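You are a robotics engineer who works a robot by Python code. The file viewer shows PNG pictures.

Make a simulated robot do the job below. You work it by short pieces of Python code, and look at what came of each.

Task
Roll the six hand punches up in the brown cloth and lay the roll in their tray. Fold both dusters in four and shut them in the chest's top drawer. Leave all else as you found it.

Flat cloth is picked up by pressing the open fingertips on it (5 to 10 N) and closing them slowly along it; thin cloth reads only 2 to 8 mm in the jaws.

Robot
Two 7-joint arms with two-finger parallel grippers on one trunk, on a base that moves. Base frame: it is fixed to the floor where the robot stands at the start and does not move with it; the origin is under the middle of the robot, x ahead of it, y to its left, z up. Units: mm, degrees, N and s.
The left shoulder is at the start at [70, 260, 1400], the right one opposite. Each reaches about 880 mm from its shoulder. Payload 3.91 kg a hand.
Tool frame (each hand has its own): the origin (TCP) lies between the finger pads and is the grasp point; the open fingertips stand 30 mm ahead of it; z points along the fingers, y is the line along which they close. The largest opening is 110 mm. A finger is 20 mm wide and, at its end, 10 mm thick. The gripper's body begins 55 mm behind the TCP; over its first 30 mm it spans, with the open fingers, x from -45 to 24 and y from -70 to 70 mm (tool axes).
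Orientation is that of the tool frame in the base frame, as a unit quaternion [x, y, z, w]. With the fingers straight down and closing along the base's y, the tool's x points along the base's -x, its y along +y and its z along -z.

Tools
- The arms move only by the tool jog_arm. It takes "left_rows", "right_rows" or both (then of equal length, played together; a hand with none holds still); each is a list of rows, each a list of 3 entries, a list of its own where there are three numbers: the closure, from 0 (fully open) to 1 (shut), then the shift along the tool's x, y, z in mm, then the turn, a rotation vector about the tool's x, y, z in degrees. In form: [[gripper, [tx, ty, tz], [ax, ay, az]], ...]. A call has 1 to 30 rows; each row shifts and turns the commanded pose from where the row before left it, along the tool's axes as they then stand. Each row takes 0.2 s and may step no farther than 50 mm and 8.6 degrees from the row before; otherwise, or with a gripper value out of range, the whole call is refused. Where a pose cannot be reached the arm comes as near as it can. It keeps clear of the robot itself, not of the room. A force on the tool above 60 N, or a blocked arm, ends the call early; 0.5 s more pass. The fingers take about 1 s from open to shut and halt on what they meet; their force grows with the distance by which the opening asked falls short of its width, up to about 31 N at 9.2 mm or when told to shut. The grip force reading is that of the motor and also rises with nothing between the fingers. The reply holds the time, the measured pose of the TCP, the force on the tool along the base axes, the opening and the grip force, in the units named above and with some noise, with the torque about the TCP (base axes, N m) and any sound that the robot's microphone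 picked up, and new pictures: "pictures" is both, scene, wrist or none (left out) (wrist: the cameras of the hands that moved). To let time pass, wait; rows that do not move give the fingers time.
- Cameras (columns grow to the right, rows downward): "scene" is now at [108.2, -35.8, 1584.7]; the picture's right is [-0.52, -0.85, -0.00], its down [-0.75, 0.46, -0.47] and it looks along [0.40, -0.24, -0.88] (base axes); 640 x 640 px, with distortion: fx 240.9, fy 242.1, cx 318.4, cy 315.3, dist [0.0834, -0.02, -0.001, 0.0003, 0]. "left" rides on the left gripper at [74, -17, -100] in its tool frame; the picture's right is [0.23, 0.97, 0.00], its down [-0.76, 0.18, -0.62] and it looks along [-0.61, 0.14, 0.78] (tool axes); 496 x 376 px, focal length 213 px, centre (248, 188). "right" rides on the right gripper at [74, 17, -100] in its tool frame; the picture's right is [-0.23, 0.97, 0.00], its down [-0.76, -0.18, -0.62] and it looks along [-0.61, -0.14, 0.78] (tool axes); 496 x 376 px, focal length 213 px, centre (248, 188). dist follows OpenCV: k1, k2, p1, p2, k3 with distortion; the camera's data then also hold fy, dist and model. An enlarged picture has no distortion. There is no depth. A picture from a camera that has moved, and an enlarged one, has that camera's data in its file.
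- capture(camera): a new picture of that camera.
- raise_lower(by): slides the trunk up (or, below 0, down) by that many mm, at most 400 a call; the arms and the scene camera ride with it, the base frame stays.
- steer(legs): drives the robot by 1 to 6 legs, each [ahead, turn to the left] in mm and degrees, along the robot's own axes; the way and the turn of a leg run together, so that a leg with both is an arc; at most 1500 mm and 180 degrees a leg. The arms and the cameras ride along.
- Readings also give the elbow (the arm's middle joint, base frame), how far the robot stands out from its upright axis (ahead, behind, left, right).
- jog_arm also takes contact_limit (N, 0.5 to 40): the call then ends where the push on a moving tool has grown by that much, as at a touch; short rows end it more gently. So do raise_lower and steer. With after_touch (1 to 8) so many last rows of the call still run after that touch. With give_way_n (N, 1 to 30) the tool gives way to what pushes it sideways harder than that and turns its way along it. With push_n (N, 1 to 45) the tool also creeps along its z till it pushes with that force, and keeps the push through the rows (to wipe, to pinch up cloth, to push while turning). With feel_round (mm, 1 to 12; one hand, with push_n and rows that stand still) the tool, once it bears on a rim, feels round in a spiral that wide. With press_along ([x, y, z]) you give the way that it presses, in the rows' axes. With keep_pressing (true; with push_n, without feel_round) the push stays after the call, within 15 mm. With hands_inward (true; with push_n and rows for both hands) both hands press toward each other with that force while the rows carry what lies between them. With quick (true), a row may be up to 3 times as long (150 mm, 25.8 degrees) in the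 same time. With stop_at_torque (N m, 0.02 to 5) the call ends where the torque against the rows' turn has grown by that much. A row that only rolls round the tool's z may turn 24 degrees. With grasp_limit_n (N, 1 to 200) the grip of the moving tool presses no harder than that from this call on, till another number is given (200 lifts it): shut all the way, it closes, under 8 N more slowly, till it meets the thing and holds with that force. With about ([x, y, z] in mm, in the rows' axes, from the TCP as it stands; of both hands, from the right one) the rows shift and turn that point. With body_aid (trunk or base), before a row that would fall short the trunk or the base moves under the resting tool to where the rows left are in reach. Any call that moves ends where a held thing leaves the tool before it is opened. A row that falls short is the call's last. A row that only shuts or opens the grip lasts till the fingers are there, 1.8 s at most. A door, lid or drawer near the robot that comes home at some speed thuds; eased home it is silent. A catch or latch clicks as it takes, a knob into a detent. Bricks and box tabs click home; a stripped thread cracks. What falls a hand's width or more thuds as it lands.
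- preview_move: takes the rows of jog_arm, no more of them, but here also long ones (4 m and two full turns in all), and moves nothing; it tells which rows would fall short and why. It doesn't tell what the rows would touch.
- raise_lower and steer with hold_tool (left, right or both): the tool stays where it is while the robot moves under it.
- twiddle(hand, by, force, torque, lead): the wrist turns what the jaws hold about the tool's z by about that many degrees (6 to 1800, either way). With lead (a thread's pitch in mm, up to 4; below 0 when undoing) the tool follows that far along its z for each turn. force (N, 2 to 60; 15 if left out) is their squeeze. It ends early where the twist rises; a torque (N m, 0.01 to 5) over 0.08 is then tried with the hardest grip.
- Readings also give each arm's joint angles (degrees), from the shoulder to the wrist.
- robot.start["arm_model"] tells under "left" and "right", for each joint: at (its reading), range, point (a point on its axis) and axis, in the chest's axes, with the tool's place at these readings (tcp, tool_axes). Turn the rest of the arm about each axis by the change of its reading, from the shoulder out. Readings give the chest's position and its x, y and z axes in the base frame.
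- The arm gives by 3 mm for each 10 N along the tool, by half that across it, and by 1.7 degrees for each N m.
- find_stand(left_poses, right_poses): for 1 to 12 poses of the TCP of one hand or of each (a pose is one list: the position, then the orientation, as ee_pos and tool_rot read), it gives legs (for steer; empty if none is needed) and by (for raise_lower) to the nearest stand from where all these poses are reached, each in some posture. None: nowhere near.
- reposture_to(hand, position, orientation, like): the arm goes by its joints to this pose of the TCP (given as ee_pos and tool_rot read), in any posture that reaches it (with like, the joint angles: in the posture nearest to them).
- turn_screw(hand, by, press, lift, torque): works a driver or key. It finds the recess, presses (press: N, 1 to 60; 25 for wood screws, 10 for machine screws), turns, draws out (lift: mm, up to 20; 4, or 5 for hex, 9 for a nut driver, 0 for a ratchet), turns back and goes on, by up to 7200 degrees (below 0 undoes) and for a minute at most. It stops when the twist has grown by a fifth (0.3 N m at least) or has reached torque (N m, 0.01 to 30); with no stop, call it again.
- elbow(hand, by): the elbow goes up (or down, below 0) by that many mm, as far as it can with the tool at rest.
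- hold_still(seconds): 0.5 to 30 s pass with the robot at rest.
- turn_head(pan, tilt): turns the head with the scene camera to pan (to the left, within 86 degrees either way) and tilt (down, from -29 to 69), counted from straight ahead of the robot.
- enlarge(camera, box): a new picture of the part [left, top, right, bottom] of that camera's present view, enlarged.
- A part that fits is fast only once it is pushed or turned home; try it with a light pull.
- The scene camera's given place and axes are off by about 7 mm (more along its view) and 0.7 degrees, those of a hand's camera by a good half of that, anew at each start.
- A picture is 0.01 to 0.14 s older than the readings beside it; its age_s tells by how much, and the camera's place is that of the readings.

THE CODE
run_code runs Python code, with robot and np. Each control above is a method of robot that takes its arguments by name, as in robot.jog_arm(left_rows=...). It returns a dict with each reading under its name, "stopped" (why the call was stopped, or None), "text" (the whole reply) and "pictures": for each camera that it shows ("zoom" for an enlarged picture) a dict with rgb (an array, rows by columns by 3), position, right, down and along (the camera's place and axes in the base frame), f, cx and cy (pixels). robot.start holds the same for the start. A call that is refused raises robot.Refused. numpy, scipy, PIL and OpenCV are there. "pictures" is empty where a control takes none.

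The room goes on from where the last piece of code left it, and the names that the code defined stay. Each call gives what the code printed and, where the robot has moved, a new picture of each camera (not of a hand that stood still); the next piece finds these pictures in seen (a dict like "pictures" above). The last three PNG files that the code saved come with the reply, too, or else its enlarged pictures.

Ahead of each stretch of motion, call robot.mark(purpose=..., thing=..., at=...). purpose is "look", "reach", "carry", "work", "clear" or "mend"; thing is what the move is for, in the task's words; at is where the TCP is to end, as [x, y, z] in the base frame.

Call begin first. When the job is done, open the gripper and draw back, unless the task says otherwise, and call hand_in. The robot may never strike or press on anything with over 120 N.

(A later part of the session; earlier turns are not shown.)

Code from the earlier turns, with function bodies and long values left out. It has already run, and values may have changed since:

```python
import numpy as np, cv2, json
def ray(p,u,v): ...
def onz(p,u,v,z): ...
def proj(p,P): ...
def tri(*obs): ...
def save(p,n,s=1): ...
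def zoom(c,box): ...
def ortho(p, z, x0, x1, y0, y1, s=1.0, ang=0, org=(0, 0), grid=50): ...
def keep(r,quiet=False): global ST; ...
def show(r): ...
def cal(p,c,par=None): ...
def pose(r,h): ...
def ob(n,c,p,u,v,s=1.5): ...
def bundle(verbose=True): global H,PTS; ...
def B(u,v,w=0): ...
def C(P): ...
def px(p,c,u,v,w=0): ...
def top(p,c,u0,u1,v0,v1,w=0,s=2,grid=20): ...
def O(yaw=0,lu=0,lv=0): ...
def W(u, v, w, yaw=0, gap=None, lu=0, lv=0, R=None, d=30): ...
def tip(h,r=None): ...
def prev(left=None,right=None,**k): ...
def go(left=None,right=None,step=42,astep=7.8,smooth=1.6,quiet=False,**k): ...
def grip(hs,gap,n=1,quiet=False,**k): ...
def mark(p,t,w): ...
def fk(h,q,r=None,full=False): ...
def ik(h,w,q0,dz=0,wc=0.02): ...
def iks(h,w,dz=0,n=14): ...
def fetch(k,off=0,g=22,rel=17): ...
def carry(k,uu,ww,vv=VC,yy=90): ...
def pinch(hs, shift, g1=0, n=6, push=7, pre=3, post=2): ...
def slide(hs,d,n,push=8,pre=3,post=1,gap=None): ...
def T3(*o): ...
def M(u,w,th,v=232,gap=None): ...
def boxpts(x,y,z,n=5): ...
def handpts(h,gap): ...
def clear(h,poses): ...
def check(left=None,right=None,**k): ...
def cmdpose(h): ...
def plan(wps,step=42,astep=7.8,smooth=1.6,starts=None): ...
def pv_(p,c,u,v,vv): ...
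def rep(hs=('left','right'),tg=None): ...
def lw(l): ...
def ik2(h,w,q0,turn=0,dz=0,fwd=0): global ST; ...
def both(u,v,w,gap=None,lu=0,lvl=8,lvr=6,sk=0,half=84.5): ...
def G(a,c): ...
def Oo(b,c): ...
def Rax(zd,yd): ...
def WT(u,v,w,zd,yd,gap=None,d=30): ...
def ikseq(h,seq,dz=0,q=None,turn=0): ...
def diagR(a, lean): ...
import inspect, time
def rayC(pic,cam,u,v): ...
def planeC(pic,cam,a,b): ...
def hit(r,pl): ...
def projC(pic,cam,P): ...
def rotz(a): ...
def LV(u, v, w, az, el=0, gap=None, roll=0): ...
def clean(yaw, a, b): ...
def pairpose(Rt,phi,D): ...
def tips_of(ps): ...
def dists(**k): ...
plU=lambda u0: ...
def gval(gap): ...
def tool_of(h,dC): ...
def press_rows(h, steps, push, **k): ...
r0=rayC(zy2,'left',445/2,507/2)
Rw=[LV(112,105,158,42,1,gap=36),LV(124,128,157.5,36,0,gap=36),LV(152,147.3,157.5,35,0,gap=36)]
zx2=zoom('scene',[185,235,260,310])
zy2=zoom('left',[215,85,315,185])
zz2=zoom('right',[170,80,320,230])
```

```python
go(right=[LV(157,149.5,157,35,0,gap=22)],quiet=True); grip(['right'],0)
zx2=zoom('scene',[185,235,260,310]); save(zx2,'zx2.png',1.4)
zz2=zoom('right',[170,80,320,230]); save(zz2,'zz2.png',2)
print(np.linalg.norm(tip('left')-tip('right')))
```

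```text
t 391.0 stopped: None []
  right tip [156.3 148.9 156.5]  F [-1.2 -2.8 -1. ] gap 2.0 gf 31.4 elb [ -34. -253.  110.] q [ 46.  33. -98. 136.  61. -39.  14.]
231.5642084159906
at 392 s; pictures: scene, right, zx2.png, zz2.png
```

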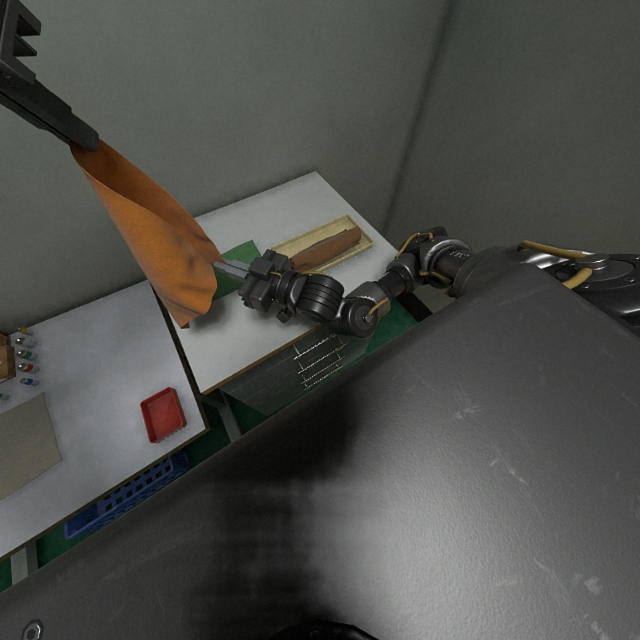

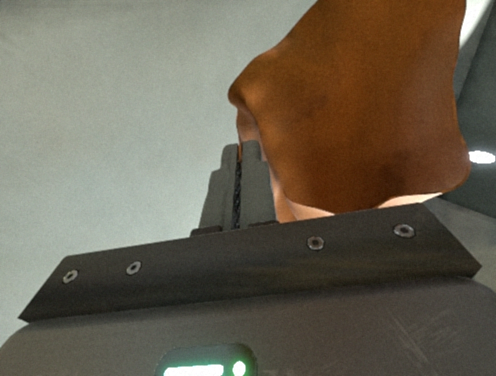

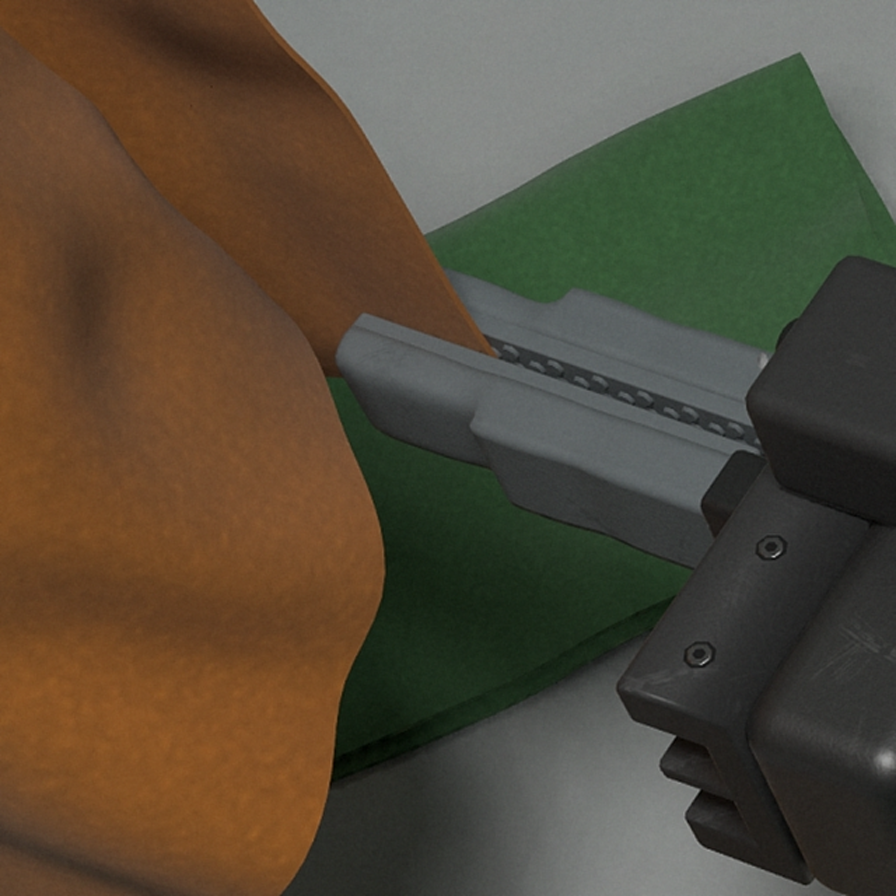

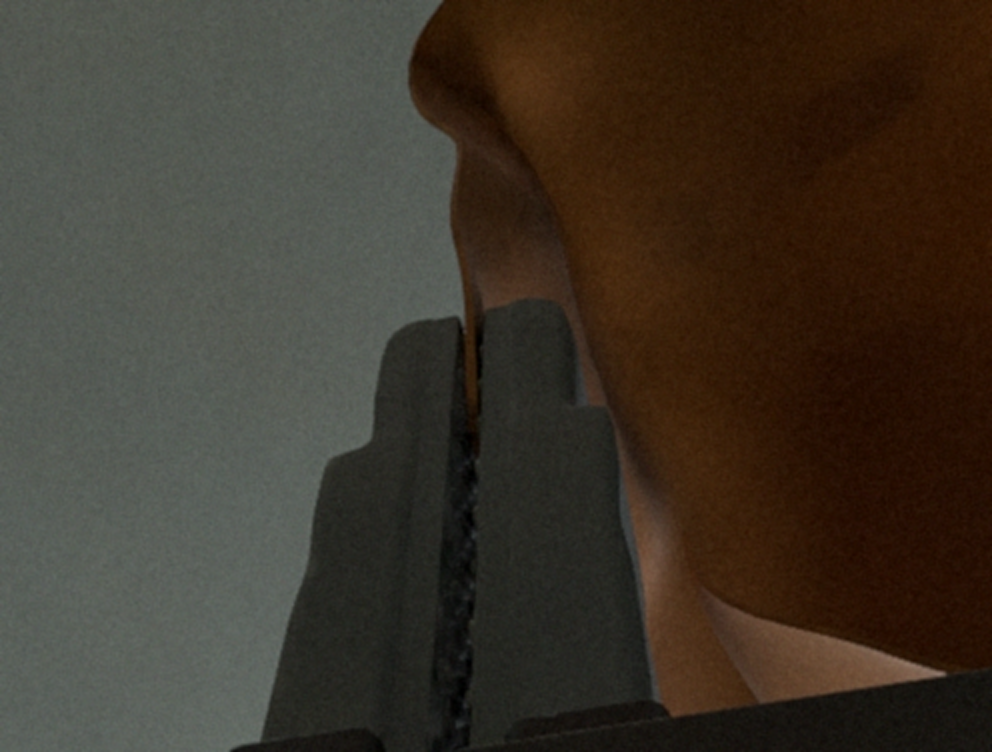

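```python
ql=np.array(ST['left_joint angles']); qr=np.array(ST['right_joint angles'])
def LU(u,v,w,az,el,roll=0,gap=None): return LV(u,v,w,az,el,gap,roll=180+roll)
print(np.round(LU(200,270,250,-90,30)[1],2)); print(np.round(W(200,270,250,-270,lv=-60)[1],2))
print('camera dir roll+60',np.round(C(LU(0,0,0,-90,0,60)[1][:,0]*100+B(0,0,0)),0))
q0=np.array([110,45,-110,120,-10,30,-90.])
for p in [(205,272,250),(130,272,180),(55,272,115),(120,272,60),(175,272,14)]:
    for az,el in [(-90,15),(-90,35),(-105,25)]:
        print(p,az,el,[np.round(x,0) for x in ik('left',LU(*p,az,el),q0)])
for p,lu in [((205,40,235),0),((55,40,100),0),((160,40,10),-38)]:
    print(p,[np.round(x,0) for x in ik('right',W(*p,90,lv=12,lu=lu),np.array([110,25,-120,100,-50,20,80.]))])
```

```text
[[-0.1 -1.  -0.2]
 [-0.5  0.2 -0.8]
 [ 0.9  0.  -0.5]]
[[-0.1 -1.  -0.2]
 [-0.5  0.2 -0.8]
 [ 0.9  0.  -0.5]]
camera dir roll+60 [-87.  -0.  50.]
(205, 272, 250) -90 15 [array([  78.,   49.,  -73.,  104.,  -31.,   32., -107.]), np.float64(0.0), np.float64(40.0)]
(205, 272, 250) -90 35 [array([  97.,   44.,  -85.,  103.,  -44.,   29., -102.]), np.float64(0.0), np.float64(40.0)]
(205, 272, 250) -105 25 [array([  95.,   41.,  -91.,   91.,  -38.,   50., -116.]), np.float64(0.0), np.float64(46.0)]
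(130, 272, 180) -90 15 [array([  64.,   54.,  -69.,  118.,  -29.,   22., -112.]), np.float64(0.0), np.float64(26.0)]
(130, 272, 180) -90 35 [array([  83.,   50.,  -79.,  121.,  -44.,   16., -102.]), np.float64(0.0), np.float64(23.0)]
(130, 272, 180) -105 25 [array([  81.,   48.,  -83.,  108.,  -39.,   37., -118.]), np.float64(0.0), np.float64(36.0)]
(55, 272, 115) -90 15 [array([  46.,   58.,  -64.,  127.,  -28.,   15., -121.]), np.float64(0.0), np.float64(17.0)]
(55, 272, 115) -90 35 [array([  69.,   54.,  -76.,  133.,  -43.,    3., -105.]), np.float64(0.0), np.float64(11.0)]
(55, 272, 115) -105 25 [array([  66.,   52.,  -77.,  121.,  -40.,   25., -122.]), np.float64(0.0), np.float64(23.0)]
(120, 272, 60) -90 15 [array([  53.,   52.,  -77.,  110.,  -23.,   24., -128.]), np.float64(0.0), np.float64(34.0)]
(120, 272, 60) -90 35 [array([  67.,   49.,  -80.,  116.,  -40.,    9., -118.]), np.float64(0.0), np.float64(28.0)]
(120, 272, 60) -105 25 [array([  71.,   46.,  -89.,  102.,  -35.,   33., -132.]), np.float64(0.0), np.float64(40.0)]
(175, 272, 14) -90 15 [array([  60.,   45.,  -89.,   93.,  -16.,   33., -130.]), np.float64(0.0), np.float64(42.0)]
(175, 272, 14) -90 35 [array([  68.,   44.,  -86.,  100.,  -37.,   16., -126.]), np.float64(0.0), np.float64(44.0)]
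(175, 272, 14) -105 25 [array([  74.,   38., -101.,   85.,  -28.,   43., -135.]), np.float64(0.0), np.float64(37.0)]
(205, 40, 235) [array([ 126.,   23., -117.,   96.,  -62.,   35.,   77.]), np.float64(0.0), np.float64(22.0)]
(55, 40, 100) [array([ 112.,   31., -111.,  134.,  -59.,    5.,  102.]), np.float64(0.0), np.float64(10.0)]
(160, 40, 10) [array([  97.,    6., -137.,   64.,  -61.,   64.,   60.]), np.float64(0.0), np.float64(10.0)]
at 392 s; pictures: none, as the robot has not moved
```

```python
def rpos(Lt,phi,D=227): return np.array(Lt)+D*np.array([0,-np.sin(np.radians(phi)),-np.cos(np.radians(phi))])
Ls=[W(162,238,372,-243,lu=9,lv=-34),W(182,264,348,-265,lu=2,lv=-54),LU(203,272,275,-90,18)]
Rs=[LV(*(rpos((162,238,372),35)+[3,0,0]),62,22),LV(*rpos((182,264,348),61),84,48),LV(*rpos((203,272,275),86.5),90,76)]
check(left=Ls,right=Rs,astep=6)
print(dists(left=Ls,right=Rs,astep=6)[0])
```

```text
left near: {}
  right near: {}
18 rows: every row is in reach
[230. 227. 225. 224. 224. 225. 225. 222. 220. 220. 222. 225. 224. 222. 221. 222. 225. 227.]
at 392 s; pictures: scene
```

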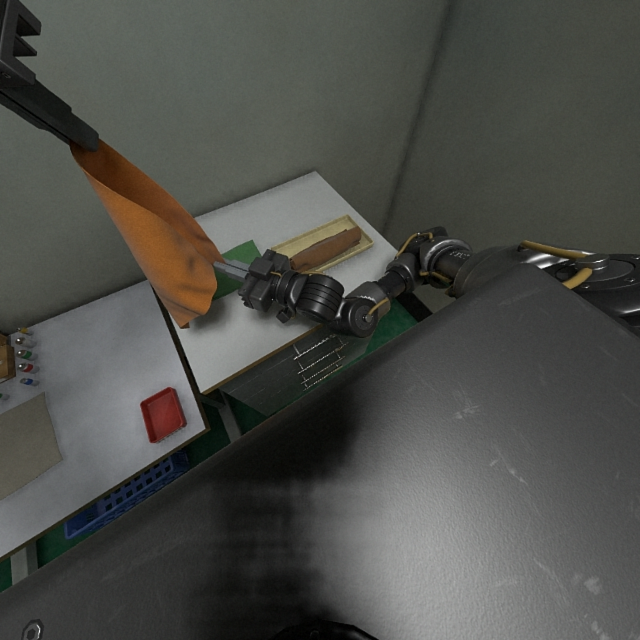

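```python
mark('work','orange duster',Rs[-1])
go(left=Ls,right=Rs,astep=6)
zx=zoom('scene',[90,130,330,370]); save(zx,'zx.png',1.4)
```

```text
t 396.1 stopped: None []
  left tip [203.2 272.5 275.1]  err [0.2 0.5 0.1] F [-0.4  0.7  0.3] gap 2.0 gf 30.5 elb [  4. 702. 436.] q [ 112.   46. -123.  106.    5.   34.  -90.]
  right tip [202.7  45.8 262. ]  err [-0.2  0.5  0.9] F [ 0.   0.  -0.8] gap 2.0 gf 30.5 elb [   4. -187.  586.] q [ 134.   21. -126.   97.  -50.   41.   81.]
at 396 s; pictures: scene, right, left, zx.png
```

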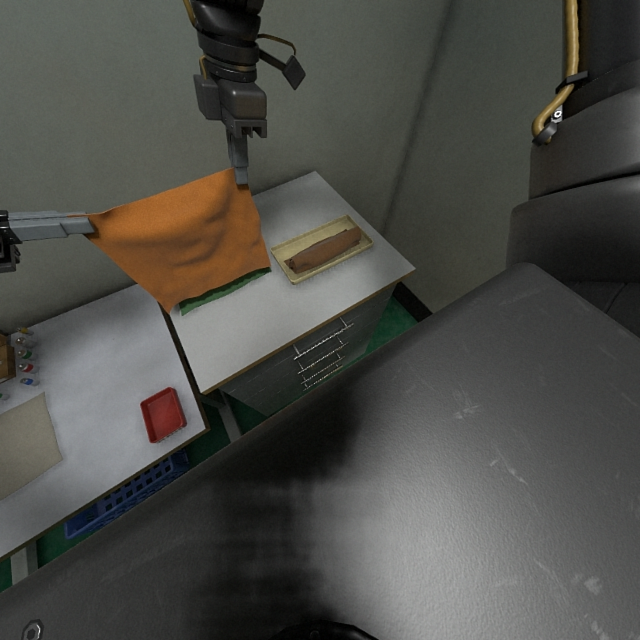

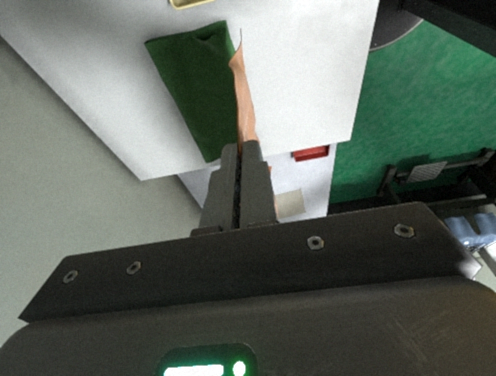

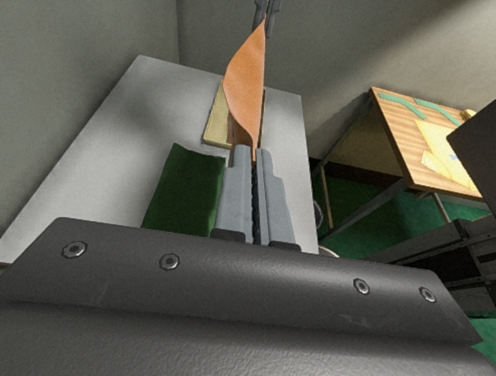

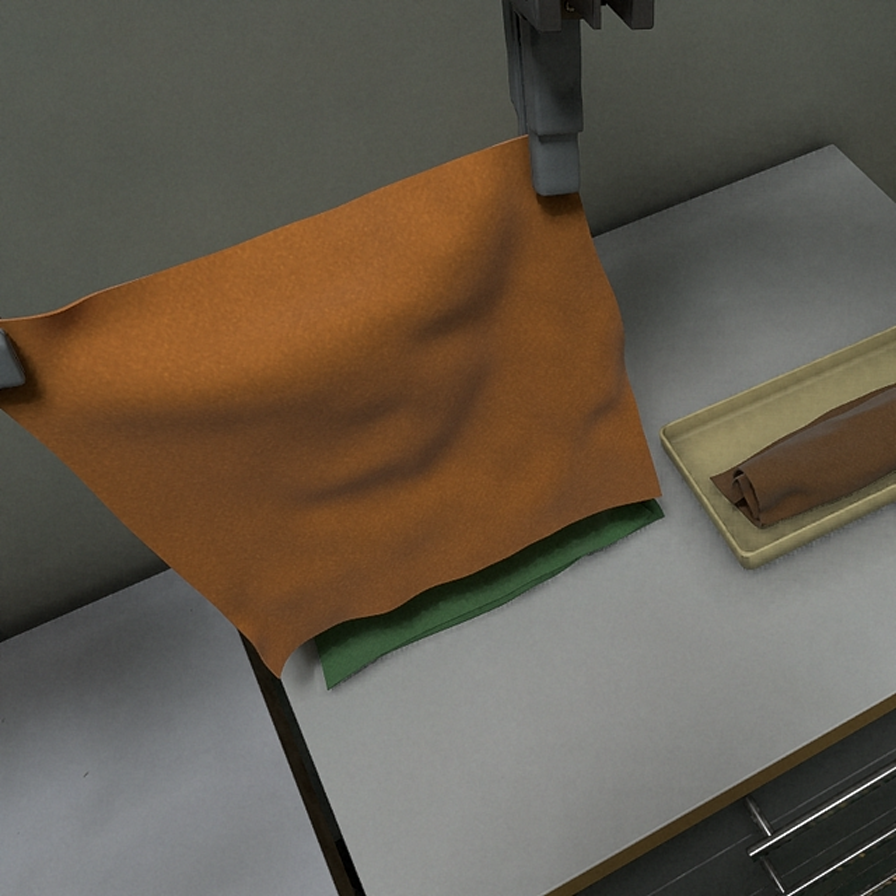

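```python
r_=seen['right']
print(T3(('scene',zx,662/1.4,496/1.4),('right',r_,241,28)))
for p in [(280,680),(662,496),(450,580),(530,134),(250,240),(0,318)]:
    r=rayC(zx,'scene',p[0]/1.4,p[1]/1.4)
    print(p,[hit(r,plU(u0)).round(0) for u0 in (190,203,216)])
```

```text
(array([195.6,  36.6,  40.7]), [0.1, 0.1])
(280, 680) [array([190., 296.,  46.]), array([203., 300.,  31.]), array([216., 305.,  15.])]
(662, 496) [array([190.,  38.,  47.]), array([203.,  35.,  32.]), array([216.,  31.,  17.])]
(450, 580) [array([190., 182.,  62.]), array([203., 183.,  47.]), array([216., 184.,  32.])]
(530, 134) [array([190.,  52., 294.]), array([203.,  49., 287.]), array([216.,  46., 279.])]
(250, 240) [array([190., 174., 292.]), array([203., 175., 284.]), array([216., 175., 277.])]
(0, 318) [array([190., 265., 295.]), array([203., 268., 288.]), array([216., 272., 281.])]
at 396 s; pictures: none, as the robot has not moved
```

```python
L1=[LU(181,269,240,-90,16),LU(112,269,177,-90,15),LU(38,269,114,-90,14)]
R1=[W(181,40,227,90,lv=12),W(112,40,164,90,lv=12,lu=0),W(38,40,101,90,lv=12,lu=0)]
check(left=L1,right=R1,step=20)
print(dists(left=L1,right=R1,step=20)[0])
```

```text
left near: {}
  right near: {}
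14 rows: every row is in reach
[227. 228. 229. 229. 229. 229. 229. 229. 229. 229. 229. 229. 229. 229.]
at 397 s; pictures: scene
```

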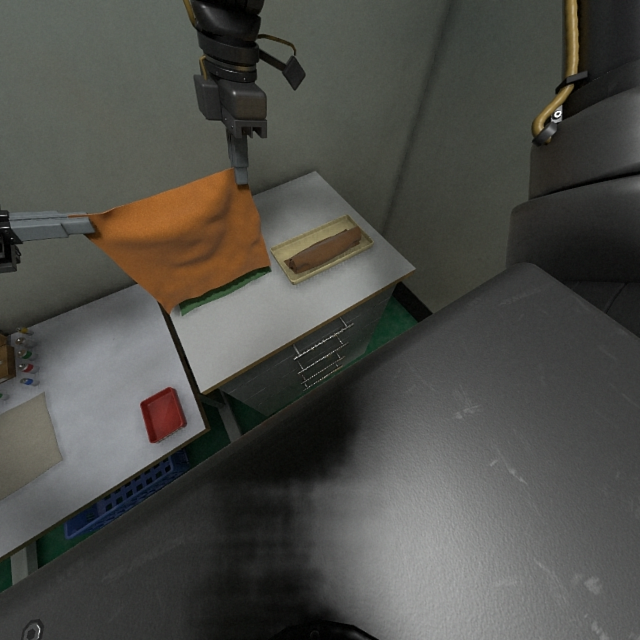

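```python
mark('work','orange duster',R1[-1])
go(left=L1,right=R1,step=19)
zx=zoom('scene',[120,220,330,430]); save(zx,'zx.png',1.4)
```

```text
t 400.4 stopped: None []
  left tip [ 37.3 268.4 114.3]  err [-0.7 -0.6  0.2] F [0.2 0.2 0.1] gap 2.0 gf 30.8 elb [-36. 749. 308.] q [  84.   57. -123.  130.    6.   13. -121.]
  right tip [ 37.4  39.6 100. ]  err [-0.6 -0.3 -1. ] F [ 0.1 -0.5 -0.4] gap 2.0 gf 31.1 elb [  38. -221.  515.] q [ 121.   26. -125.  138.  -45.    2.  104.]
at 400 s; pictures: scene, right, left, zx.png
```

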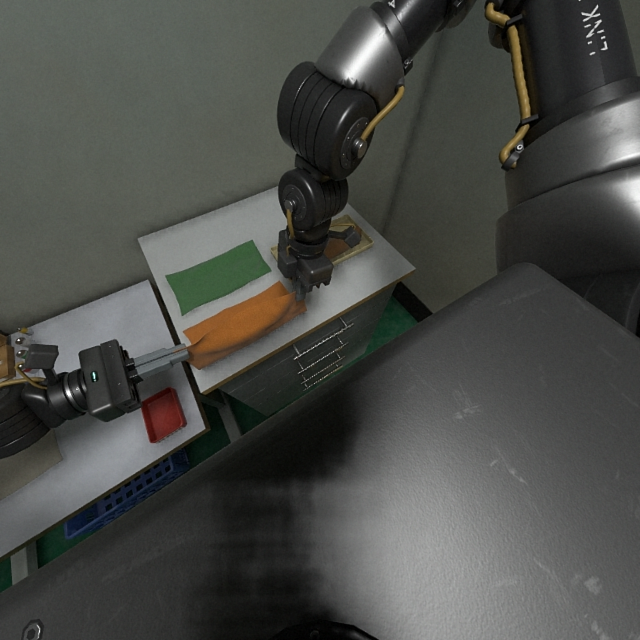

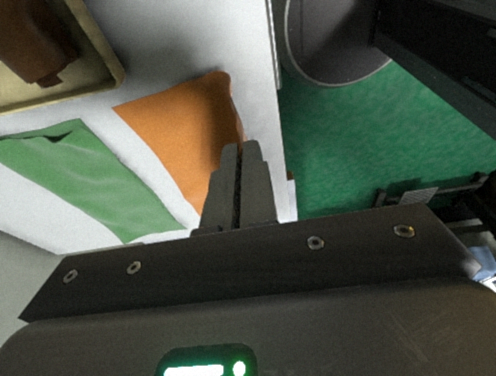

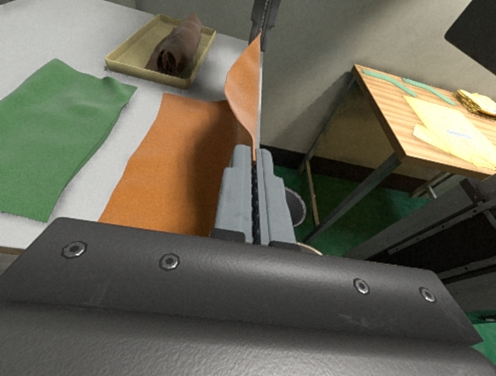

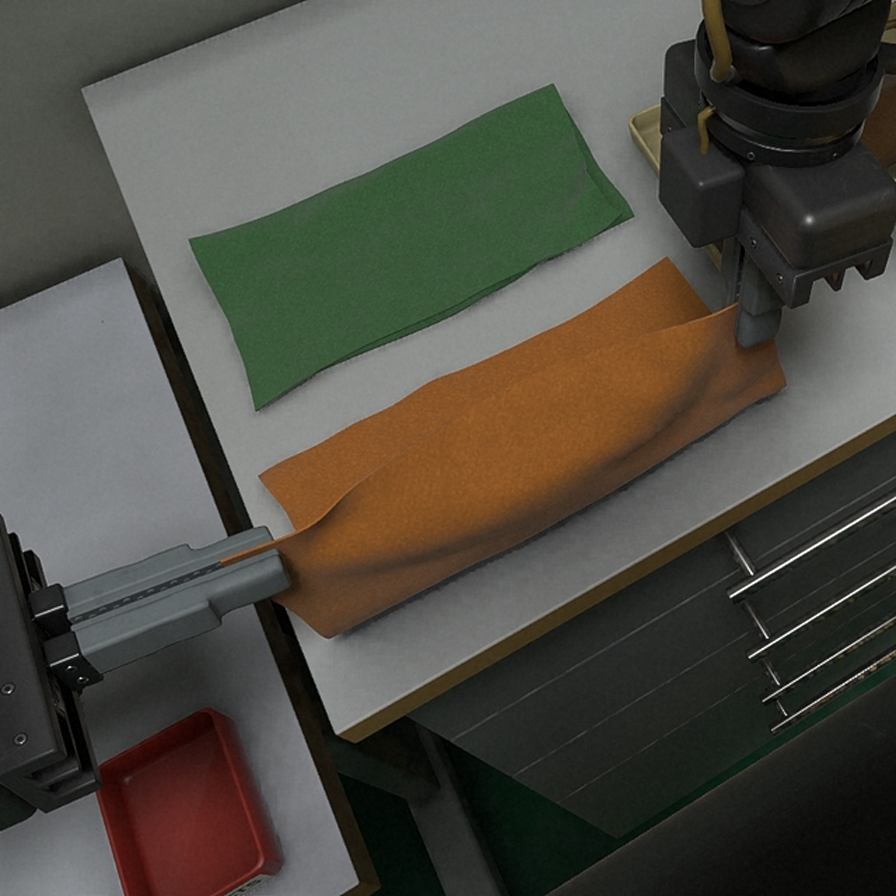

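```python
for p in [(259,476),(667,257),(435,380)]:
    print(p,np.round(px(zx,'scene',p[0]/1.4,p[1]/1.4,-1.5),0))
print(np.round(px(seen['right'],'right',112,107,-1.5),0),np.round(px(seen['left'],'left',163,93,-1.5),0))
for p in [(222,562),(738,304)]:
    r=rayC(zx,'scene',p[0]/1.4,p[1]/1.4)
    print(p,hit(r,plU(37.4)).round(0))
```

```text
(259, 476) [164. 297.  -2.]
(667, 257) [173.  31.  -2.]
(435, 380) [169. 189.  -2.]
[172.  29.  -2.] [173.  37.  -2.]
(222, 562) [ 37. 285. 132.]
(738, 304) [ 37.  44. 125.]
at 400 s; pictures: none, as the robot has not moved
```

```python
L2=[LU(95,272,68,-90,14,-30),LU(147,275,30,-90,13,-60),LU(153,276,19,-90,12,-68)]
R2=[W(93,41,57,90,lv=10,lu=-20),W(143,42,23,91,lv=7,lu=-36),W(149,42,11,92,lv=6,lu=-38)]
check(left=L2,right=R2,step=18,astep=5.5)
print(dists(left=L2,right=R2,step=18,astep=5.5)[0])
```

```text
left near: {('fin', 'top'): (6, 14)}
  right near: {('fin', 'tray'): (20, 13), ('fin', 'top'): (6, 14), ('body', 'tray'): (15, 14)}
14 rows: every row is in reach
[229. 230. 230. 230. 231. 231. 232. 232. 232. 233. 233. 233. 234. 234.]
at 400 s; pictures: scene
```

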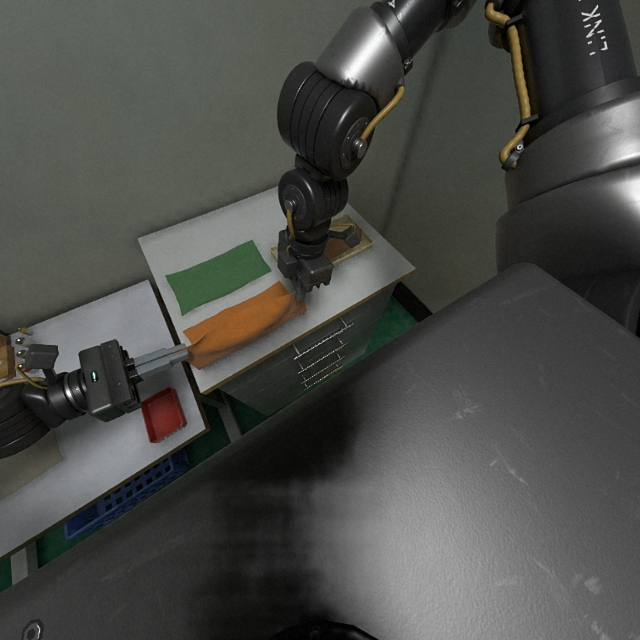

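```python
mark('work','orange duster',R2[-1])
go(left=L2,right=R2,step=18,astep=5.5)
zx=zoom('scene',[150,240,330,420]); save(zx,'zx.png',1.4)
zy=zoom('left',[110,20,390,300]); save(zy,'zy.png',2)
zz=zoom('right',[110,20,390,300]); save(zz,'zz.png',2)
```

```text
t 403.8 stopped: None []
  left tip [153.2 275.8  18.5]  err [ 0.2 -0.2 -0.4] F [-0.2  0.3  0.2] gap 2.0 gf 30.5 elb [  2. 698. 241.] q [  71.   46. -114.   97.    8.   33.  -53.]
  right tip [149.9  43.   12.1]  err [0.9 0.9 1.1] F [ 0.8  1.3 -0.3] gap 2.0 gf 31.3 elb [110. -74. 377.] q [  98.    3. -137.   65.  -65.   62.   56.]
at 404 s; pictures: scene, right, left, zx.png, zy.png, zz.png
```

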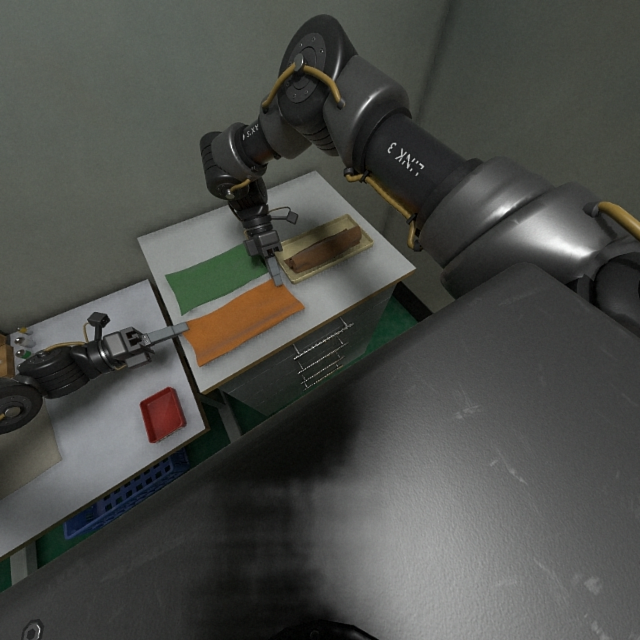

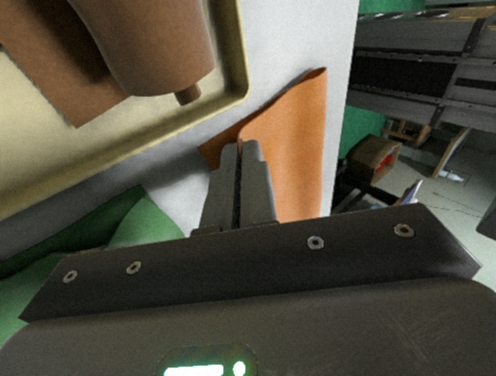

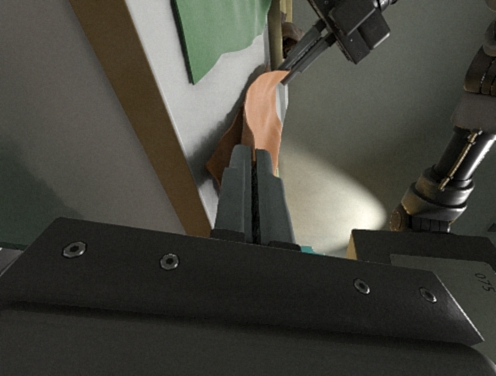

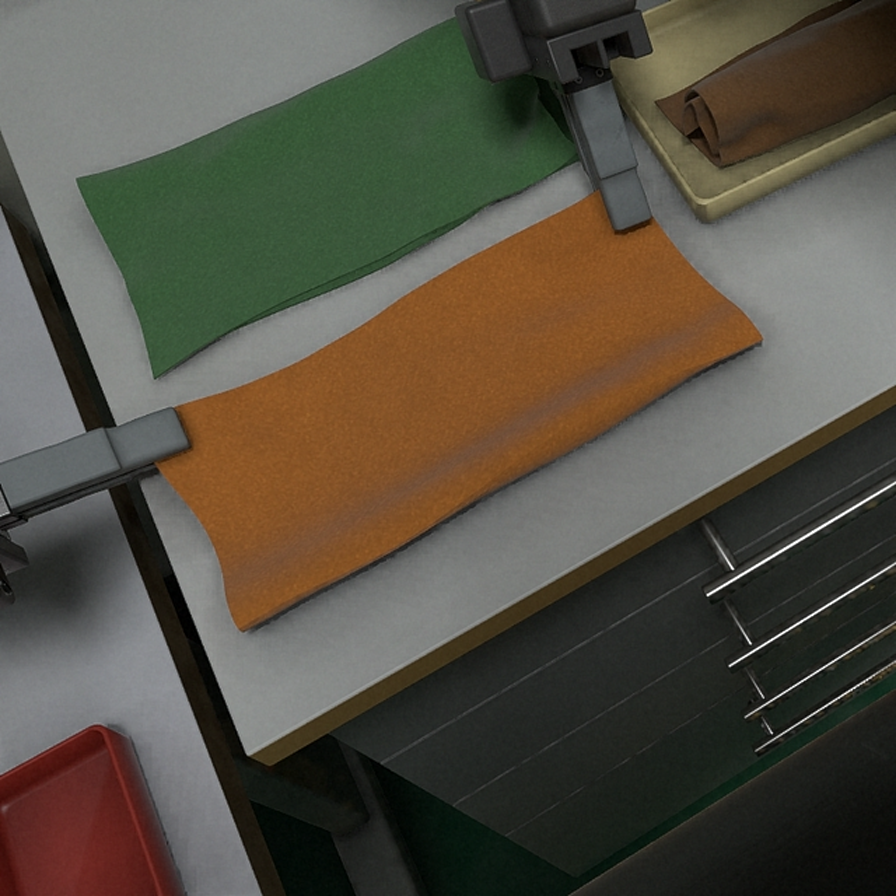

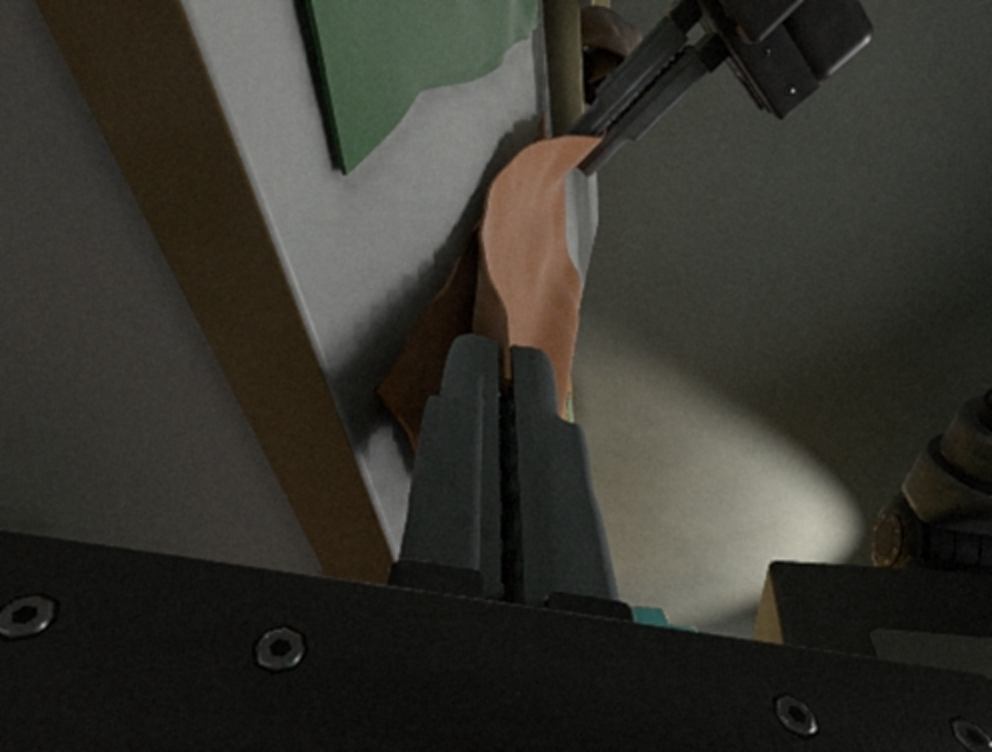

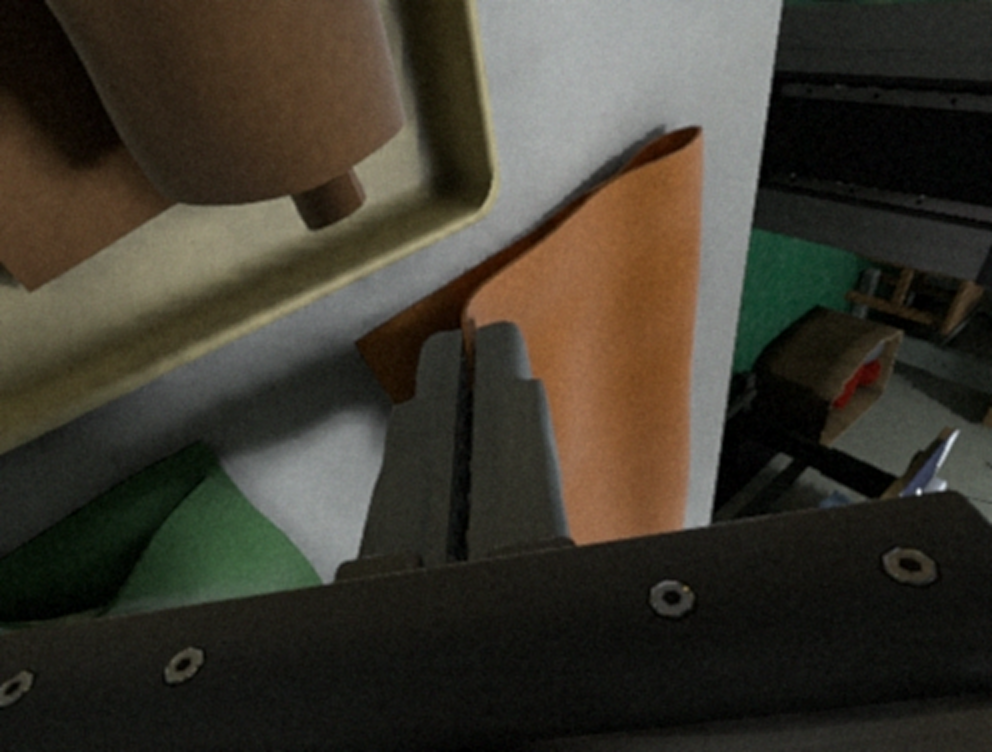

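```python
for p,wv in [((440,275),3),((440,275),8),((300,357),8),((762,341),6),((240,628),6),((500,484),6)]:
    print(p,np.round(px(zx,'scene',p[0]/1.4,p[1]/1.4,wv),0))
print('bottom R',np.round(px(zz,'right',356/2,343/2,-1.5),0),'bottom L',np.round(px(zy,'left',376/2,391/2,-1.5),0))
pl=planeC(zy,'left',(482/2,230/2),(490/2,185/2))
for p in [(380,312),(440,275),(520,232)]:
    P=hit(rayC(zx,'scene',p[0]/1.4,p[1]/1.4),pl); print('edge',p,P.round(),(projC(zy,'left',P)*2).round())
```

```text
(440, 275) [182. 139.   3.]
(440, 275) [178. 139.   8.]
(300, 357) [171. 218.   8.]
(762, 341) [56. 20.  6.]
(240, 628) [ 55. 290.   6.]
(500, 484) [ 56. 163.   6.]
bottom R [175.  29.  -2.] bottom L [165. 303.  -2.]
edge (380, 312) [180. 174.  -1.] [[494. 161.]]
edge (440, 275) [187. 139.  -4.] [[501. 122.]]
edge (520, 232) [194.  91. -10.] [[508.  86.]]
at 404 s; pictures: none, as the robot has not moved
```

```python
def HD(u,v=55,w=-100,gap=None,az=-50,el=11,back=0):
    z=rotz(az)@np.array([np.cos(np.radians(el)),0,-np.sin(np.radians(el))])
    p=np.array([u,v,w])-z*back
    return WT(*p,z,(0,0,-1),gap,d=5)
Lw=[LU(148,318,30,-90,12,-66,gap=16),LU(90,345,70,-85,14,-15,gap=30),LU(-40,300,40,-72,14,45,gap=44),HD(-45,150,-70,50,az=-58),HD(-8,55,-100,50,back=75)]
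Rw=[W(176,43,48,95,lv=6,lu=-36,gap=20),W(165,85,95,130,lu=-15,gap=50),W(135,140,95,165,lu=-3,gap=76),W(118,160,75,180,gap=76)]
print(np.round(LU(0,0,0,-50,11,90)[1],2),np.round(HD(0)[1],2))
check(left=Lw)
check(right=Rw)
for p,lv in [((118,160,-2),0),((280,158,-2),0),((-107,200,0),10),((-107,140,-150),38),((-107,40,0),10),((-107,-20,-150),38)]:
    print(p,[np.round(x,0) for x in ik('right',W(*p,180,lv=lv),np.array([100,25,-120,120,-50,10,10.]))])
```

```text
[[-0.9 -0.1  0.5]
 [-0.5  0.2 -0.9]
 [ 0.  -1.  -0.2]] [[-0.9 -0.1  0.5]
 [-0.5  0.2 -0.9]
 [-0.  -1.  -0.2]]
  left near: {('fin', 'top'): (8, 1), ('body', 'top'): (28, 20)}
24 rows: left hand would fall short: row 16, 17, 18, 19, 20, 21, 22, 23, 24 (row 16: joint 7 at its end (1 is at the shoulder); short by 18.0 mm and 7.0 degrees; another posture of the arm reaches the last pose; with body_aid the robot looks for a place from which the rows are in reach)
  right near: {('fin', 'top'): (16, 1), ('fin', 'tray'): (23, 1), ('body', 'tray'): (28, 1)}
15 rows: every row is in reach
(118, 160, -2) [array([ 101.,    0., -117.,  102.,  -62.,    5.,   10.]), np.float64(0.0), np.float64(22.0)]
(280, 158, -2) [array([  95.,   -9., -122.,   53.,  -65.,   24.,  -25.]), np.float64(0.0), np.float64(14.0)]
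(-107, 200, 0) [array([  98.,  -16., -112.,  139.,  -62.,  -21.,   58.]), np.float64(0.0), np.float64(5.0)]
(-107, 140, -150) [array([ 37.,  39., -95., 127., -30., -38., -45.]), np.float64(0.0), np.float64(17.0)]
(-107, 40, 0) [array([ 110.,    2., -147.,  144.,  -24.,  -19.,   22.]), np.float64(44.0), np.float64(0.0)]
(-107, -20, -150) [array([ 19.,  64., -72., 126., -34., -17., -62.]), np.float64(0.0), np.float64(18.0)]
at 404 s; pictures: scene
```

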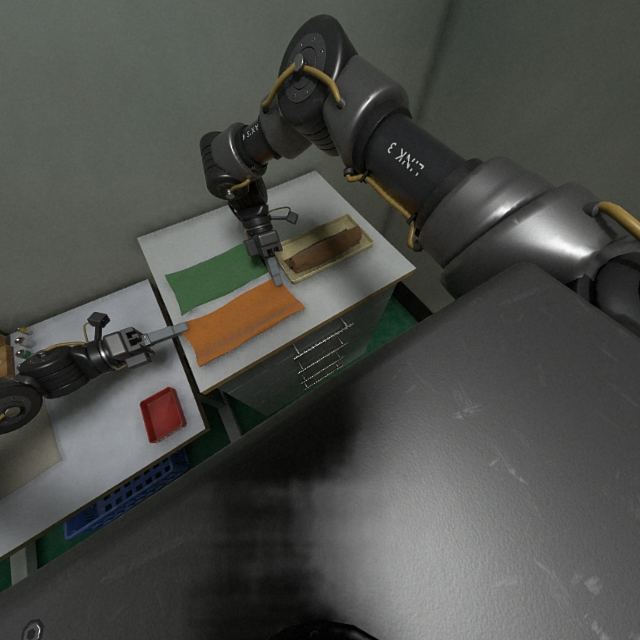

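```python
def HR(u,v=-45,w=-100,gap=None,az=40,el=11,back=0,cam=1):
    z=rotz(az)@np.array([np.cos(np.radians(el)),0,-np.sin(np.radians(el))])
    p=np.array([u,v,w])-z*back
    return WT(*p,z,(0,0,cam),gap,d=5)
print('cam dir',np.round(C(HR(0)[1][:,0]*100+B(0,0,0))))
qr=np.array(ST['right_joint angles'])
for az,el in [(0,15),(20,15),(35,15),(50,15),(35,25)]:
  for cam in (1,-1):
    q=np.array([40,50,-80,110,0,-20,90.*cam]); out=[]
    for u in (-8,-100,-180,-260):
        res=ik('right',HR(u,az=az,el=el,cam=cam),q); q=res[0]; out.append((np.round(q).astype(int).tolist(),round(res[1]),round(res[2])))
    print(az,el,cam,out[0],out[-1],[o[2] for o in out])
for p,lv in [((118,160,-2),0),((280,158,-2),0),((280,158,130),0),((-20,100,125),0),((-107,30,60),0),((-107,-10,-50),-10),((-107,100,-150),-38),((-107,-160,-50),-10),((-107,-60,-150),-38)]:
    print(p,[np.round(x,0) for x in ik('left',W(*p,-180,lv=lv),np.array([100,25,-120,120,-50,10,10.]))])
```

```text
cam dir [-64.  77.   0.]
0 15 1 ([-29, 26, -44, 119, 48, -7, 95], 0, 25) ([-56, 28, -54, 110, 63, 29, 102], 0, 10) [25, 24, 18, 10]
0 15 -1 ([-28, 26, -45, 119, 49, -7, -85], 0, 25) ([-56, 28, -54, 110, 64, 29, -78], 0, 10) [25, 24, 18, 10]
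20 15 1 ([-19, 46, -57, 118, 43, -5, 108], 0, 26) ([-47, 44, -67, 111, 61, 28, 102], 0, 19) [26, 24, 27, 19]
20 15 -1 ([-18, 46, -59, 118, 44, -5, -71], 0, 26) ([-47, 44, -68, 111, 62, 28, -78], 0, 19) [26, 24, 27, 19]
35 15 1 ([-10, 56, -65, 116, 34, 2, 117], 0, 28) ([-38, 54, -77, 112, 57, 28, 101], 0, 27) [28, 25, 27, 27]
35 15 -1 ([-8, 56, -67, 116, 35, 2, -63], 0, 28) ([-37, 54, -78, 112, 57, 28, -79], 0, 27) [28, 25, 27, 27]
50 15 1 ([-5, 61, -62, 113, 18, 12, 120], 0, 31) ([-27, 62, -85, 113, 46, 29, 100], 0, 31) [31, 27, 27, 31]
50 15 -1 ([-2, 61, -66, 113, 20, 12, -59], 0, 31) ([-27, 62, -86, 113, 47, 29, -80], 0, 31) [31, 27, 27, 31]
35 25 1 ([-5, 59, -68, 122, 31, -12, 117], 0, 22) ([-36, 57, -82, 120, 57, 15, 96], 0, 24) [22, 18, 19, 24]
35 25 -1 ([-5, 59, -68, 122, 31, -12, -63], 0, 22) ([-36, 57, -82, 120, 57, 15, -84], 0, 24) [22, 18, 19, 24]
(118, 160, -2) [array([ 100.,   -7., -116.,   95.,  -63.,    8.,   11.]), np.float64(0.0), np.float64(16.0)]
(280, 158, -2) [array([  95.,  -19., -129.,   42.,  -63.,   32.,  -22.]), np.float64(0.0), np.float64(4.0)]
(280, 158, 130) [array([ 112.,  -18., -132.,   51.,  -62.,   46.,  -17.]), np.float64(0.0), np.float64(5.0)]
(-20, 100, 125) [array([ 121.,  -16., -102.,  113.,  -59.,   19.,   42.]), np.float64(0.0), np.float64(7.0)]
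(-107, 30, 60) [array([ 94., -23., -91., 111., -77.,   1.,  45.]), np.float64(34.0), np.float64(0.0)]
(-107, -10, -50) [array([ 65., -23., -94.,  98., -84., -27.,  28.]), np.float64(22.0), np.float64(0.0)]
(-107, 100, -150) [array([ 30.,  17., -84., 116., -45., -49., -36.]), np.float64(0.0), np.float64(28.0)]
(-107, -160, -50) [array([ 43., -23., -82.,  84., -62., -47., -15.]), np.float64(90.0), np.float64(0.0)]
(-107, -60, -150) [array([ 26.,  -7., -80.,  91., -44., -52., -45.]), np.float64(0.0), np.float64(16.0)]
at 404 s; pictures: none, as the robot has not moved
```

```python
def fmap(h,yaw,lv,dz=0,u=-107,lu=0):
    print(h,'yaw',yaw,'lv',lv,'dz',dz,'lu',lu)
    for wv in (110,40,-50,-150):
        row=[]
        for v in (-200,-150,-100,-50,0,50,100,150,200,250):
            best=None
            for q0 in ([100,10,-120,115,-55,5,20.],[50,10,-85,110,-45,-40,-20.]):
                r=ik(h,W(u,v,wv,yaw,lv=lv,lu=lu),np.array(q0),dz)
                s=r[2] if r[1]<1.5 else -r[1]
                best=s if best is None else max(best,s)
            row.append(int(round(best)))
        print('  w',wv,row)
t0=time.time()
fmap('left',-180,-40); fmap('left',-180,0); fmap('left',-180,35)
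fmap('right',180,35); fmap('right',180,10,lu=-12); fmap('right',180,10,dz=110)
print(time.time()-t0)
```

```text
left yaw -180 lv -40 dz 0 lu 0
  w 110 [-58, -31, -8, 3, 8, 5, -8, -35, -56, -69]
  w 40 [-46, -21, 0, 5, 10, 10, 2, -15, -35, -46]
  w -50 [-28, 0, 6, 12, 18, 20, 13, 7, 3, 0]
  w -150 [-20, 4, 11, 19, 26, 34, 28, 23, 20, 17]
left yaw -180 lv 0 dz 0 lu 0
  w 110 [-154, -124, -96, -69, -44, -21, 0, 5, 2, -17]
  w 40 [-151, -123, -97, -72, -48, -26, -6, 1, 4, -10]
  w -50 [-130, -113, -89, -65, -42, -22, -5, 0, 4, 4]
  w -150 [-117, -84, -53, -50, -29, -10, 0, 4, 9, 15]
left yaw -180 lv 35 dz 0 lu 0
  w 110 [-240, -210, -182, -155, -128, -103, -79, -55, -33, -12]
  w 40 [-241, -213, -185, -159, -133, -107, -84, -61, -40, -21]
  w -50 [-214, -208, -182, -156, -132, -108, -86, -64, -44, -26]
  w -150 [-202, -169, -136, -102, -126, -104, -83, -63, -43, -25]
right yaw 180 lv 35 dz 0 lu 0
  w 110 [5, -9, -33, -56, -68, -73, -70, -58, -39, -15]
  w 40 [9, 1, -15, -35, -46, -52, -50, -40, -22, 0]
  w -50 [18, 11, 6, 1, -3, -7, -5, 0, 4, 10]
  w -150 [32, 26, 21, 18, 16, 15, 15, 17, 21, 26]
right yaw 180 lv 10 dz 0 lu -12
  w 110 [-17, -33, -45, -50, -47, -37, -22, 0, 6, 14]
  w 40 [-5, -21, -32, -37, -35, -26, -11, 1, 8, 12]
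  w -50 [8, 3, 0, -3, -2, 1, 4, 10, 16, 13]
  w -150 [23, 18, 15, 14, 14, 16, 20, 23, 22, 16]
right yaw 180 lv 10 dz 110 lu 0
  w 110 [-16, -33, -46, -53, -52, -42, -25, -3, 5, 3]
  w 40 [4, 0, -13, -19, -18, -10, 0, 6, 10, 5]
  w -50 [18, 14, 11, 10, 10, 12, 15, 19, 17, 11]
  w -150 [36, 33, 30, 30, 30, 32, 28, 24, 23, 19]
20.008914947509766
at 404 s; pictures: none, as the robot has not moved
```

```python
Rw=[W(174,43,48,92,lv=8,lu=-34,gap=20),W(135,0,115,85,lv=32,lu=-5,gap=30),LV(20,-70,80,75,28,gap=40,roll=-35),HR(-50,-70,-30,46,az=60,el=18),HR(-8,-15,-100,46,az=40,el=14,back=70)]
Lw=[LU(148,312,28,-90,12,-66,gap=16),LU(140,335,62,-90,22,-72,gap=30),LU(130,270,100,-90,48,-85,gap=55),W(122,200,95,-180,lv=-18,gap=76),W(117,163,70,-180,gap=76)]
print('cam dirs',[np.round(C(w[1][:,0]*10+B(0,0,0))) for w in Rw],[np.round(C(w[1][:,0]*10+B(0,0,0))) for w in Lw])
check(left=Lw,right=Rw)
```

```text
cam dirs [array([ -0., -10.,  -1.]), array([-1., -8., -5.]), array([ 5., -5., -7.]), array([-9.,  5.,  0.]), array([-6.,  8.,  0.])] [array([ 9., -1.,  4.]), array([10., -1.,  3.]), array([10., -1.,  1.]), array([10.,  0.,  0.]), array([10.,  0.,  0.])]
  left near: {('fin', 'top'): (6, 1)}
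  right near: {('fin', 'top'): (-1, 24), ('fin', 'tray'): (23, 1), ('body', 'tray'): (30, 1), ('cam', 'top'): (20, 16), ('body', 'top'): (-6, 25), ('body', 'body'): (28, 25)}
33 rows: every row is in reach
at 404 s; pictures: scene
```

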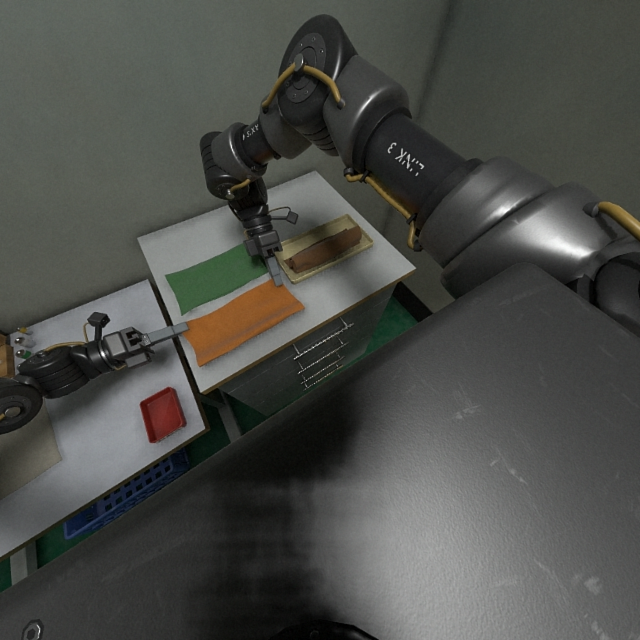

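```python
Rw=[W(174,43,48,92,lv=8,lu=-34,gap=20),W(125,0,118,85,lv=32,lu=-5,gap=30),LV(-10,-75,85,74,30,gap=40,roll=32),HR(-82,-78,-22,46,az=58,el=18),HR(-8,-15,-100,46,az=40,el=14,back=72)]
print('cam dirs',[np.round(C(w[1][:,0]*10+B(0,0,0))) for w in Rw])
check(left=Lw,right=Rw)
```

```text
cam dirs [array([ -0., -10.,  -1.]), array([-1., -8., -5.]), array([-6., -3., -7.]), array([-8.,  5.,  0.]), array([-6.,  8.,  0.])]
  left near: {('fin', 'top'): (6, 1)}
  right near: {('fin', 'top'): (17, 1), ('fin', 'tray'): (23, 1), ('body', 'tray'): (29, 1), ('body', 'top'): (25, 18)}
25 rows: every row is in reach
at 404 s; pictures: scene
```

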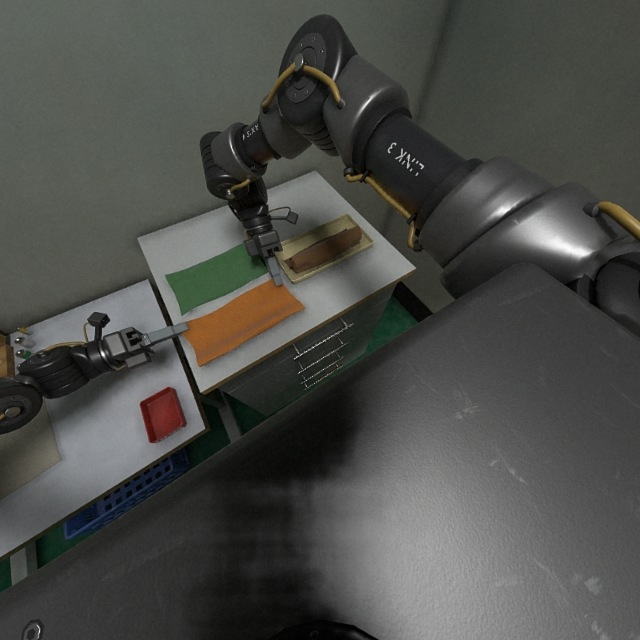

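```python
mark('clear','orange duster',Rw[0])
go(left=[LU(148,276,20,-90,12,-68),LU(147,277,21,-90,12,-68,gap=14),LU(147,279,21,-90,12,-68,gap=14)],right=[W(144,42,11,92,lv=6,lu=-38),W(143,42,12,92,lv=6,lu=-38,gap=14),W(144,42,13,92,lv=6,lu=-38,gap=14)],quiet=True)
mark('reach','top drawer',Rw[-1])
go(left=Lw,right=Rw)
zx=zoom('scene',[140,220,400,430]); save(zx,'zx.png',1.4)
zz=zoom('right',[60,0,440,288]); save(zz,'zz.png',2)
```

```text
t 410.2 stopped: None []
  left tip [116.2 163.7  71.1]  err [-0.6  0.8  1.1] F [-0.2  0.4 -0.3] gap 74.5 gf 0.0 elb [ 87. 377. 475.] q [ 112.   -6. -117.  100.  -58.   17.   16.]
  right tip [-43.4 -44.5 -88.6]  err [-0.5 -0.2  0. ] F [-0.7 -2.4 -1.2] gap 46.4 gf 0.0 elb [-213. -391.  149.] q [  20.   61. -119.  118.   63.    7.  119.]
at 410 s; pictures: scene, right, left, zx.png, zz.png
```

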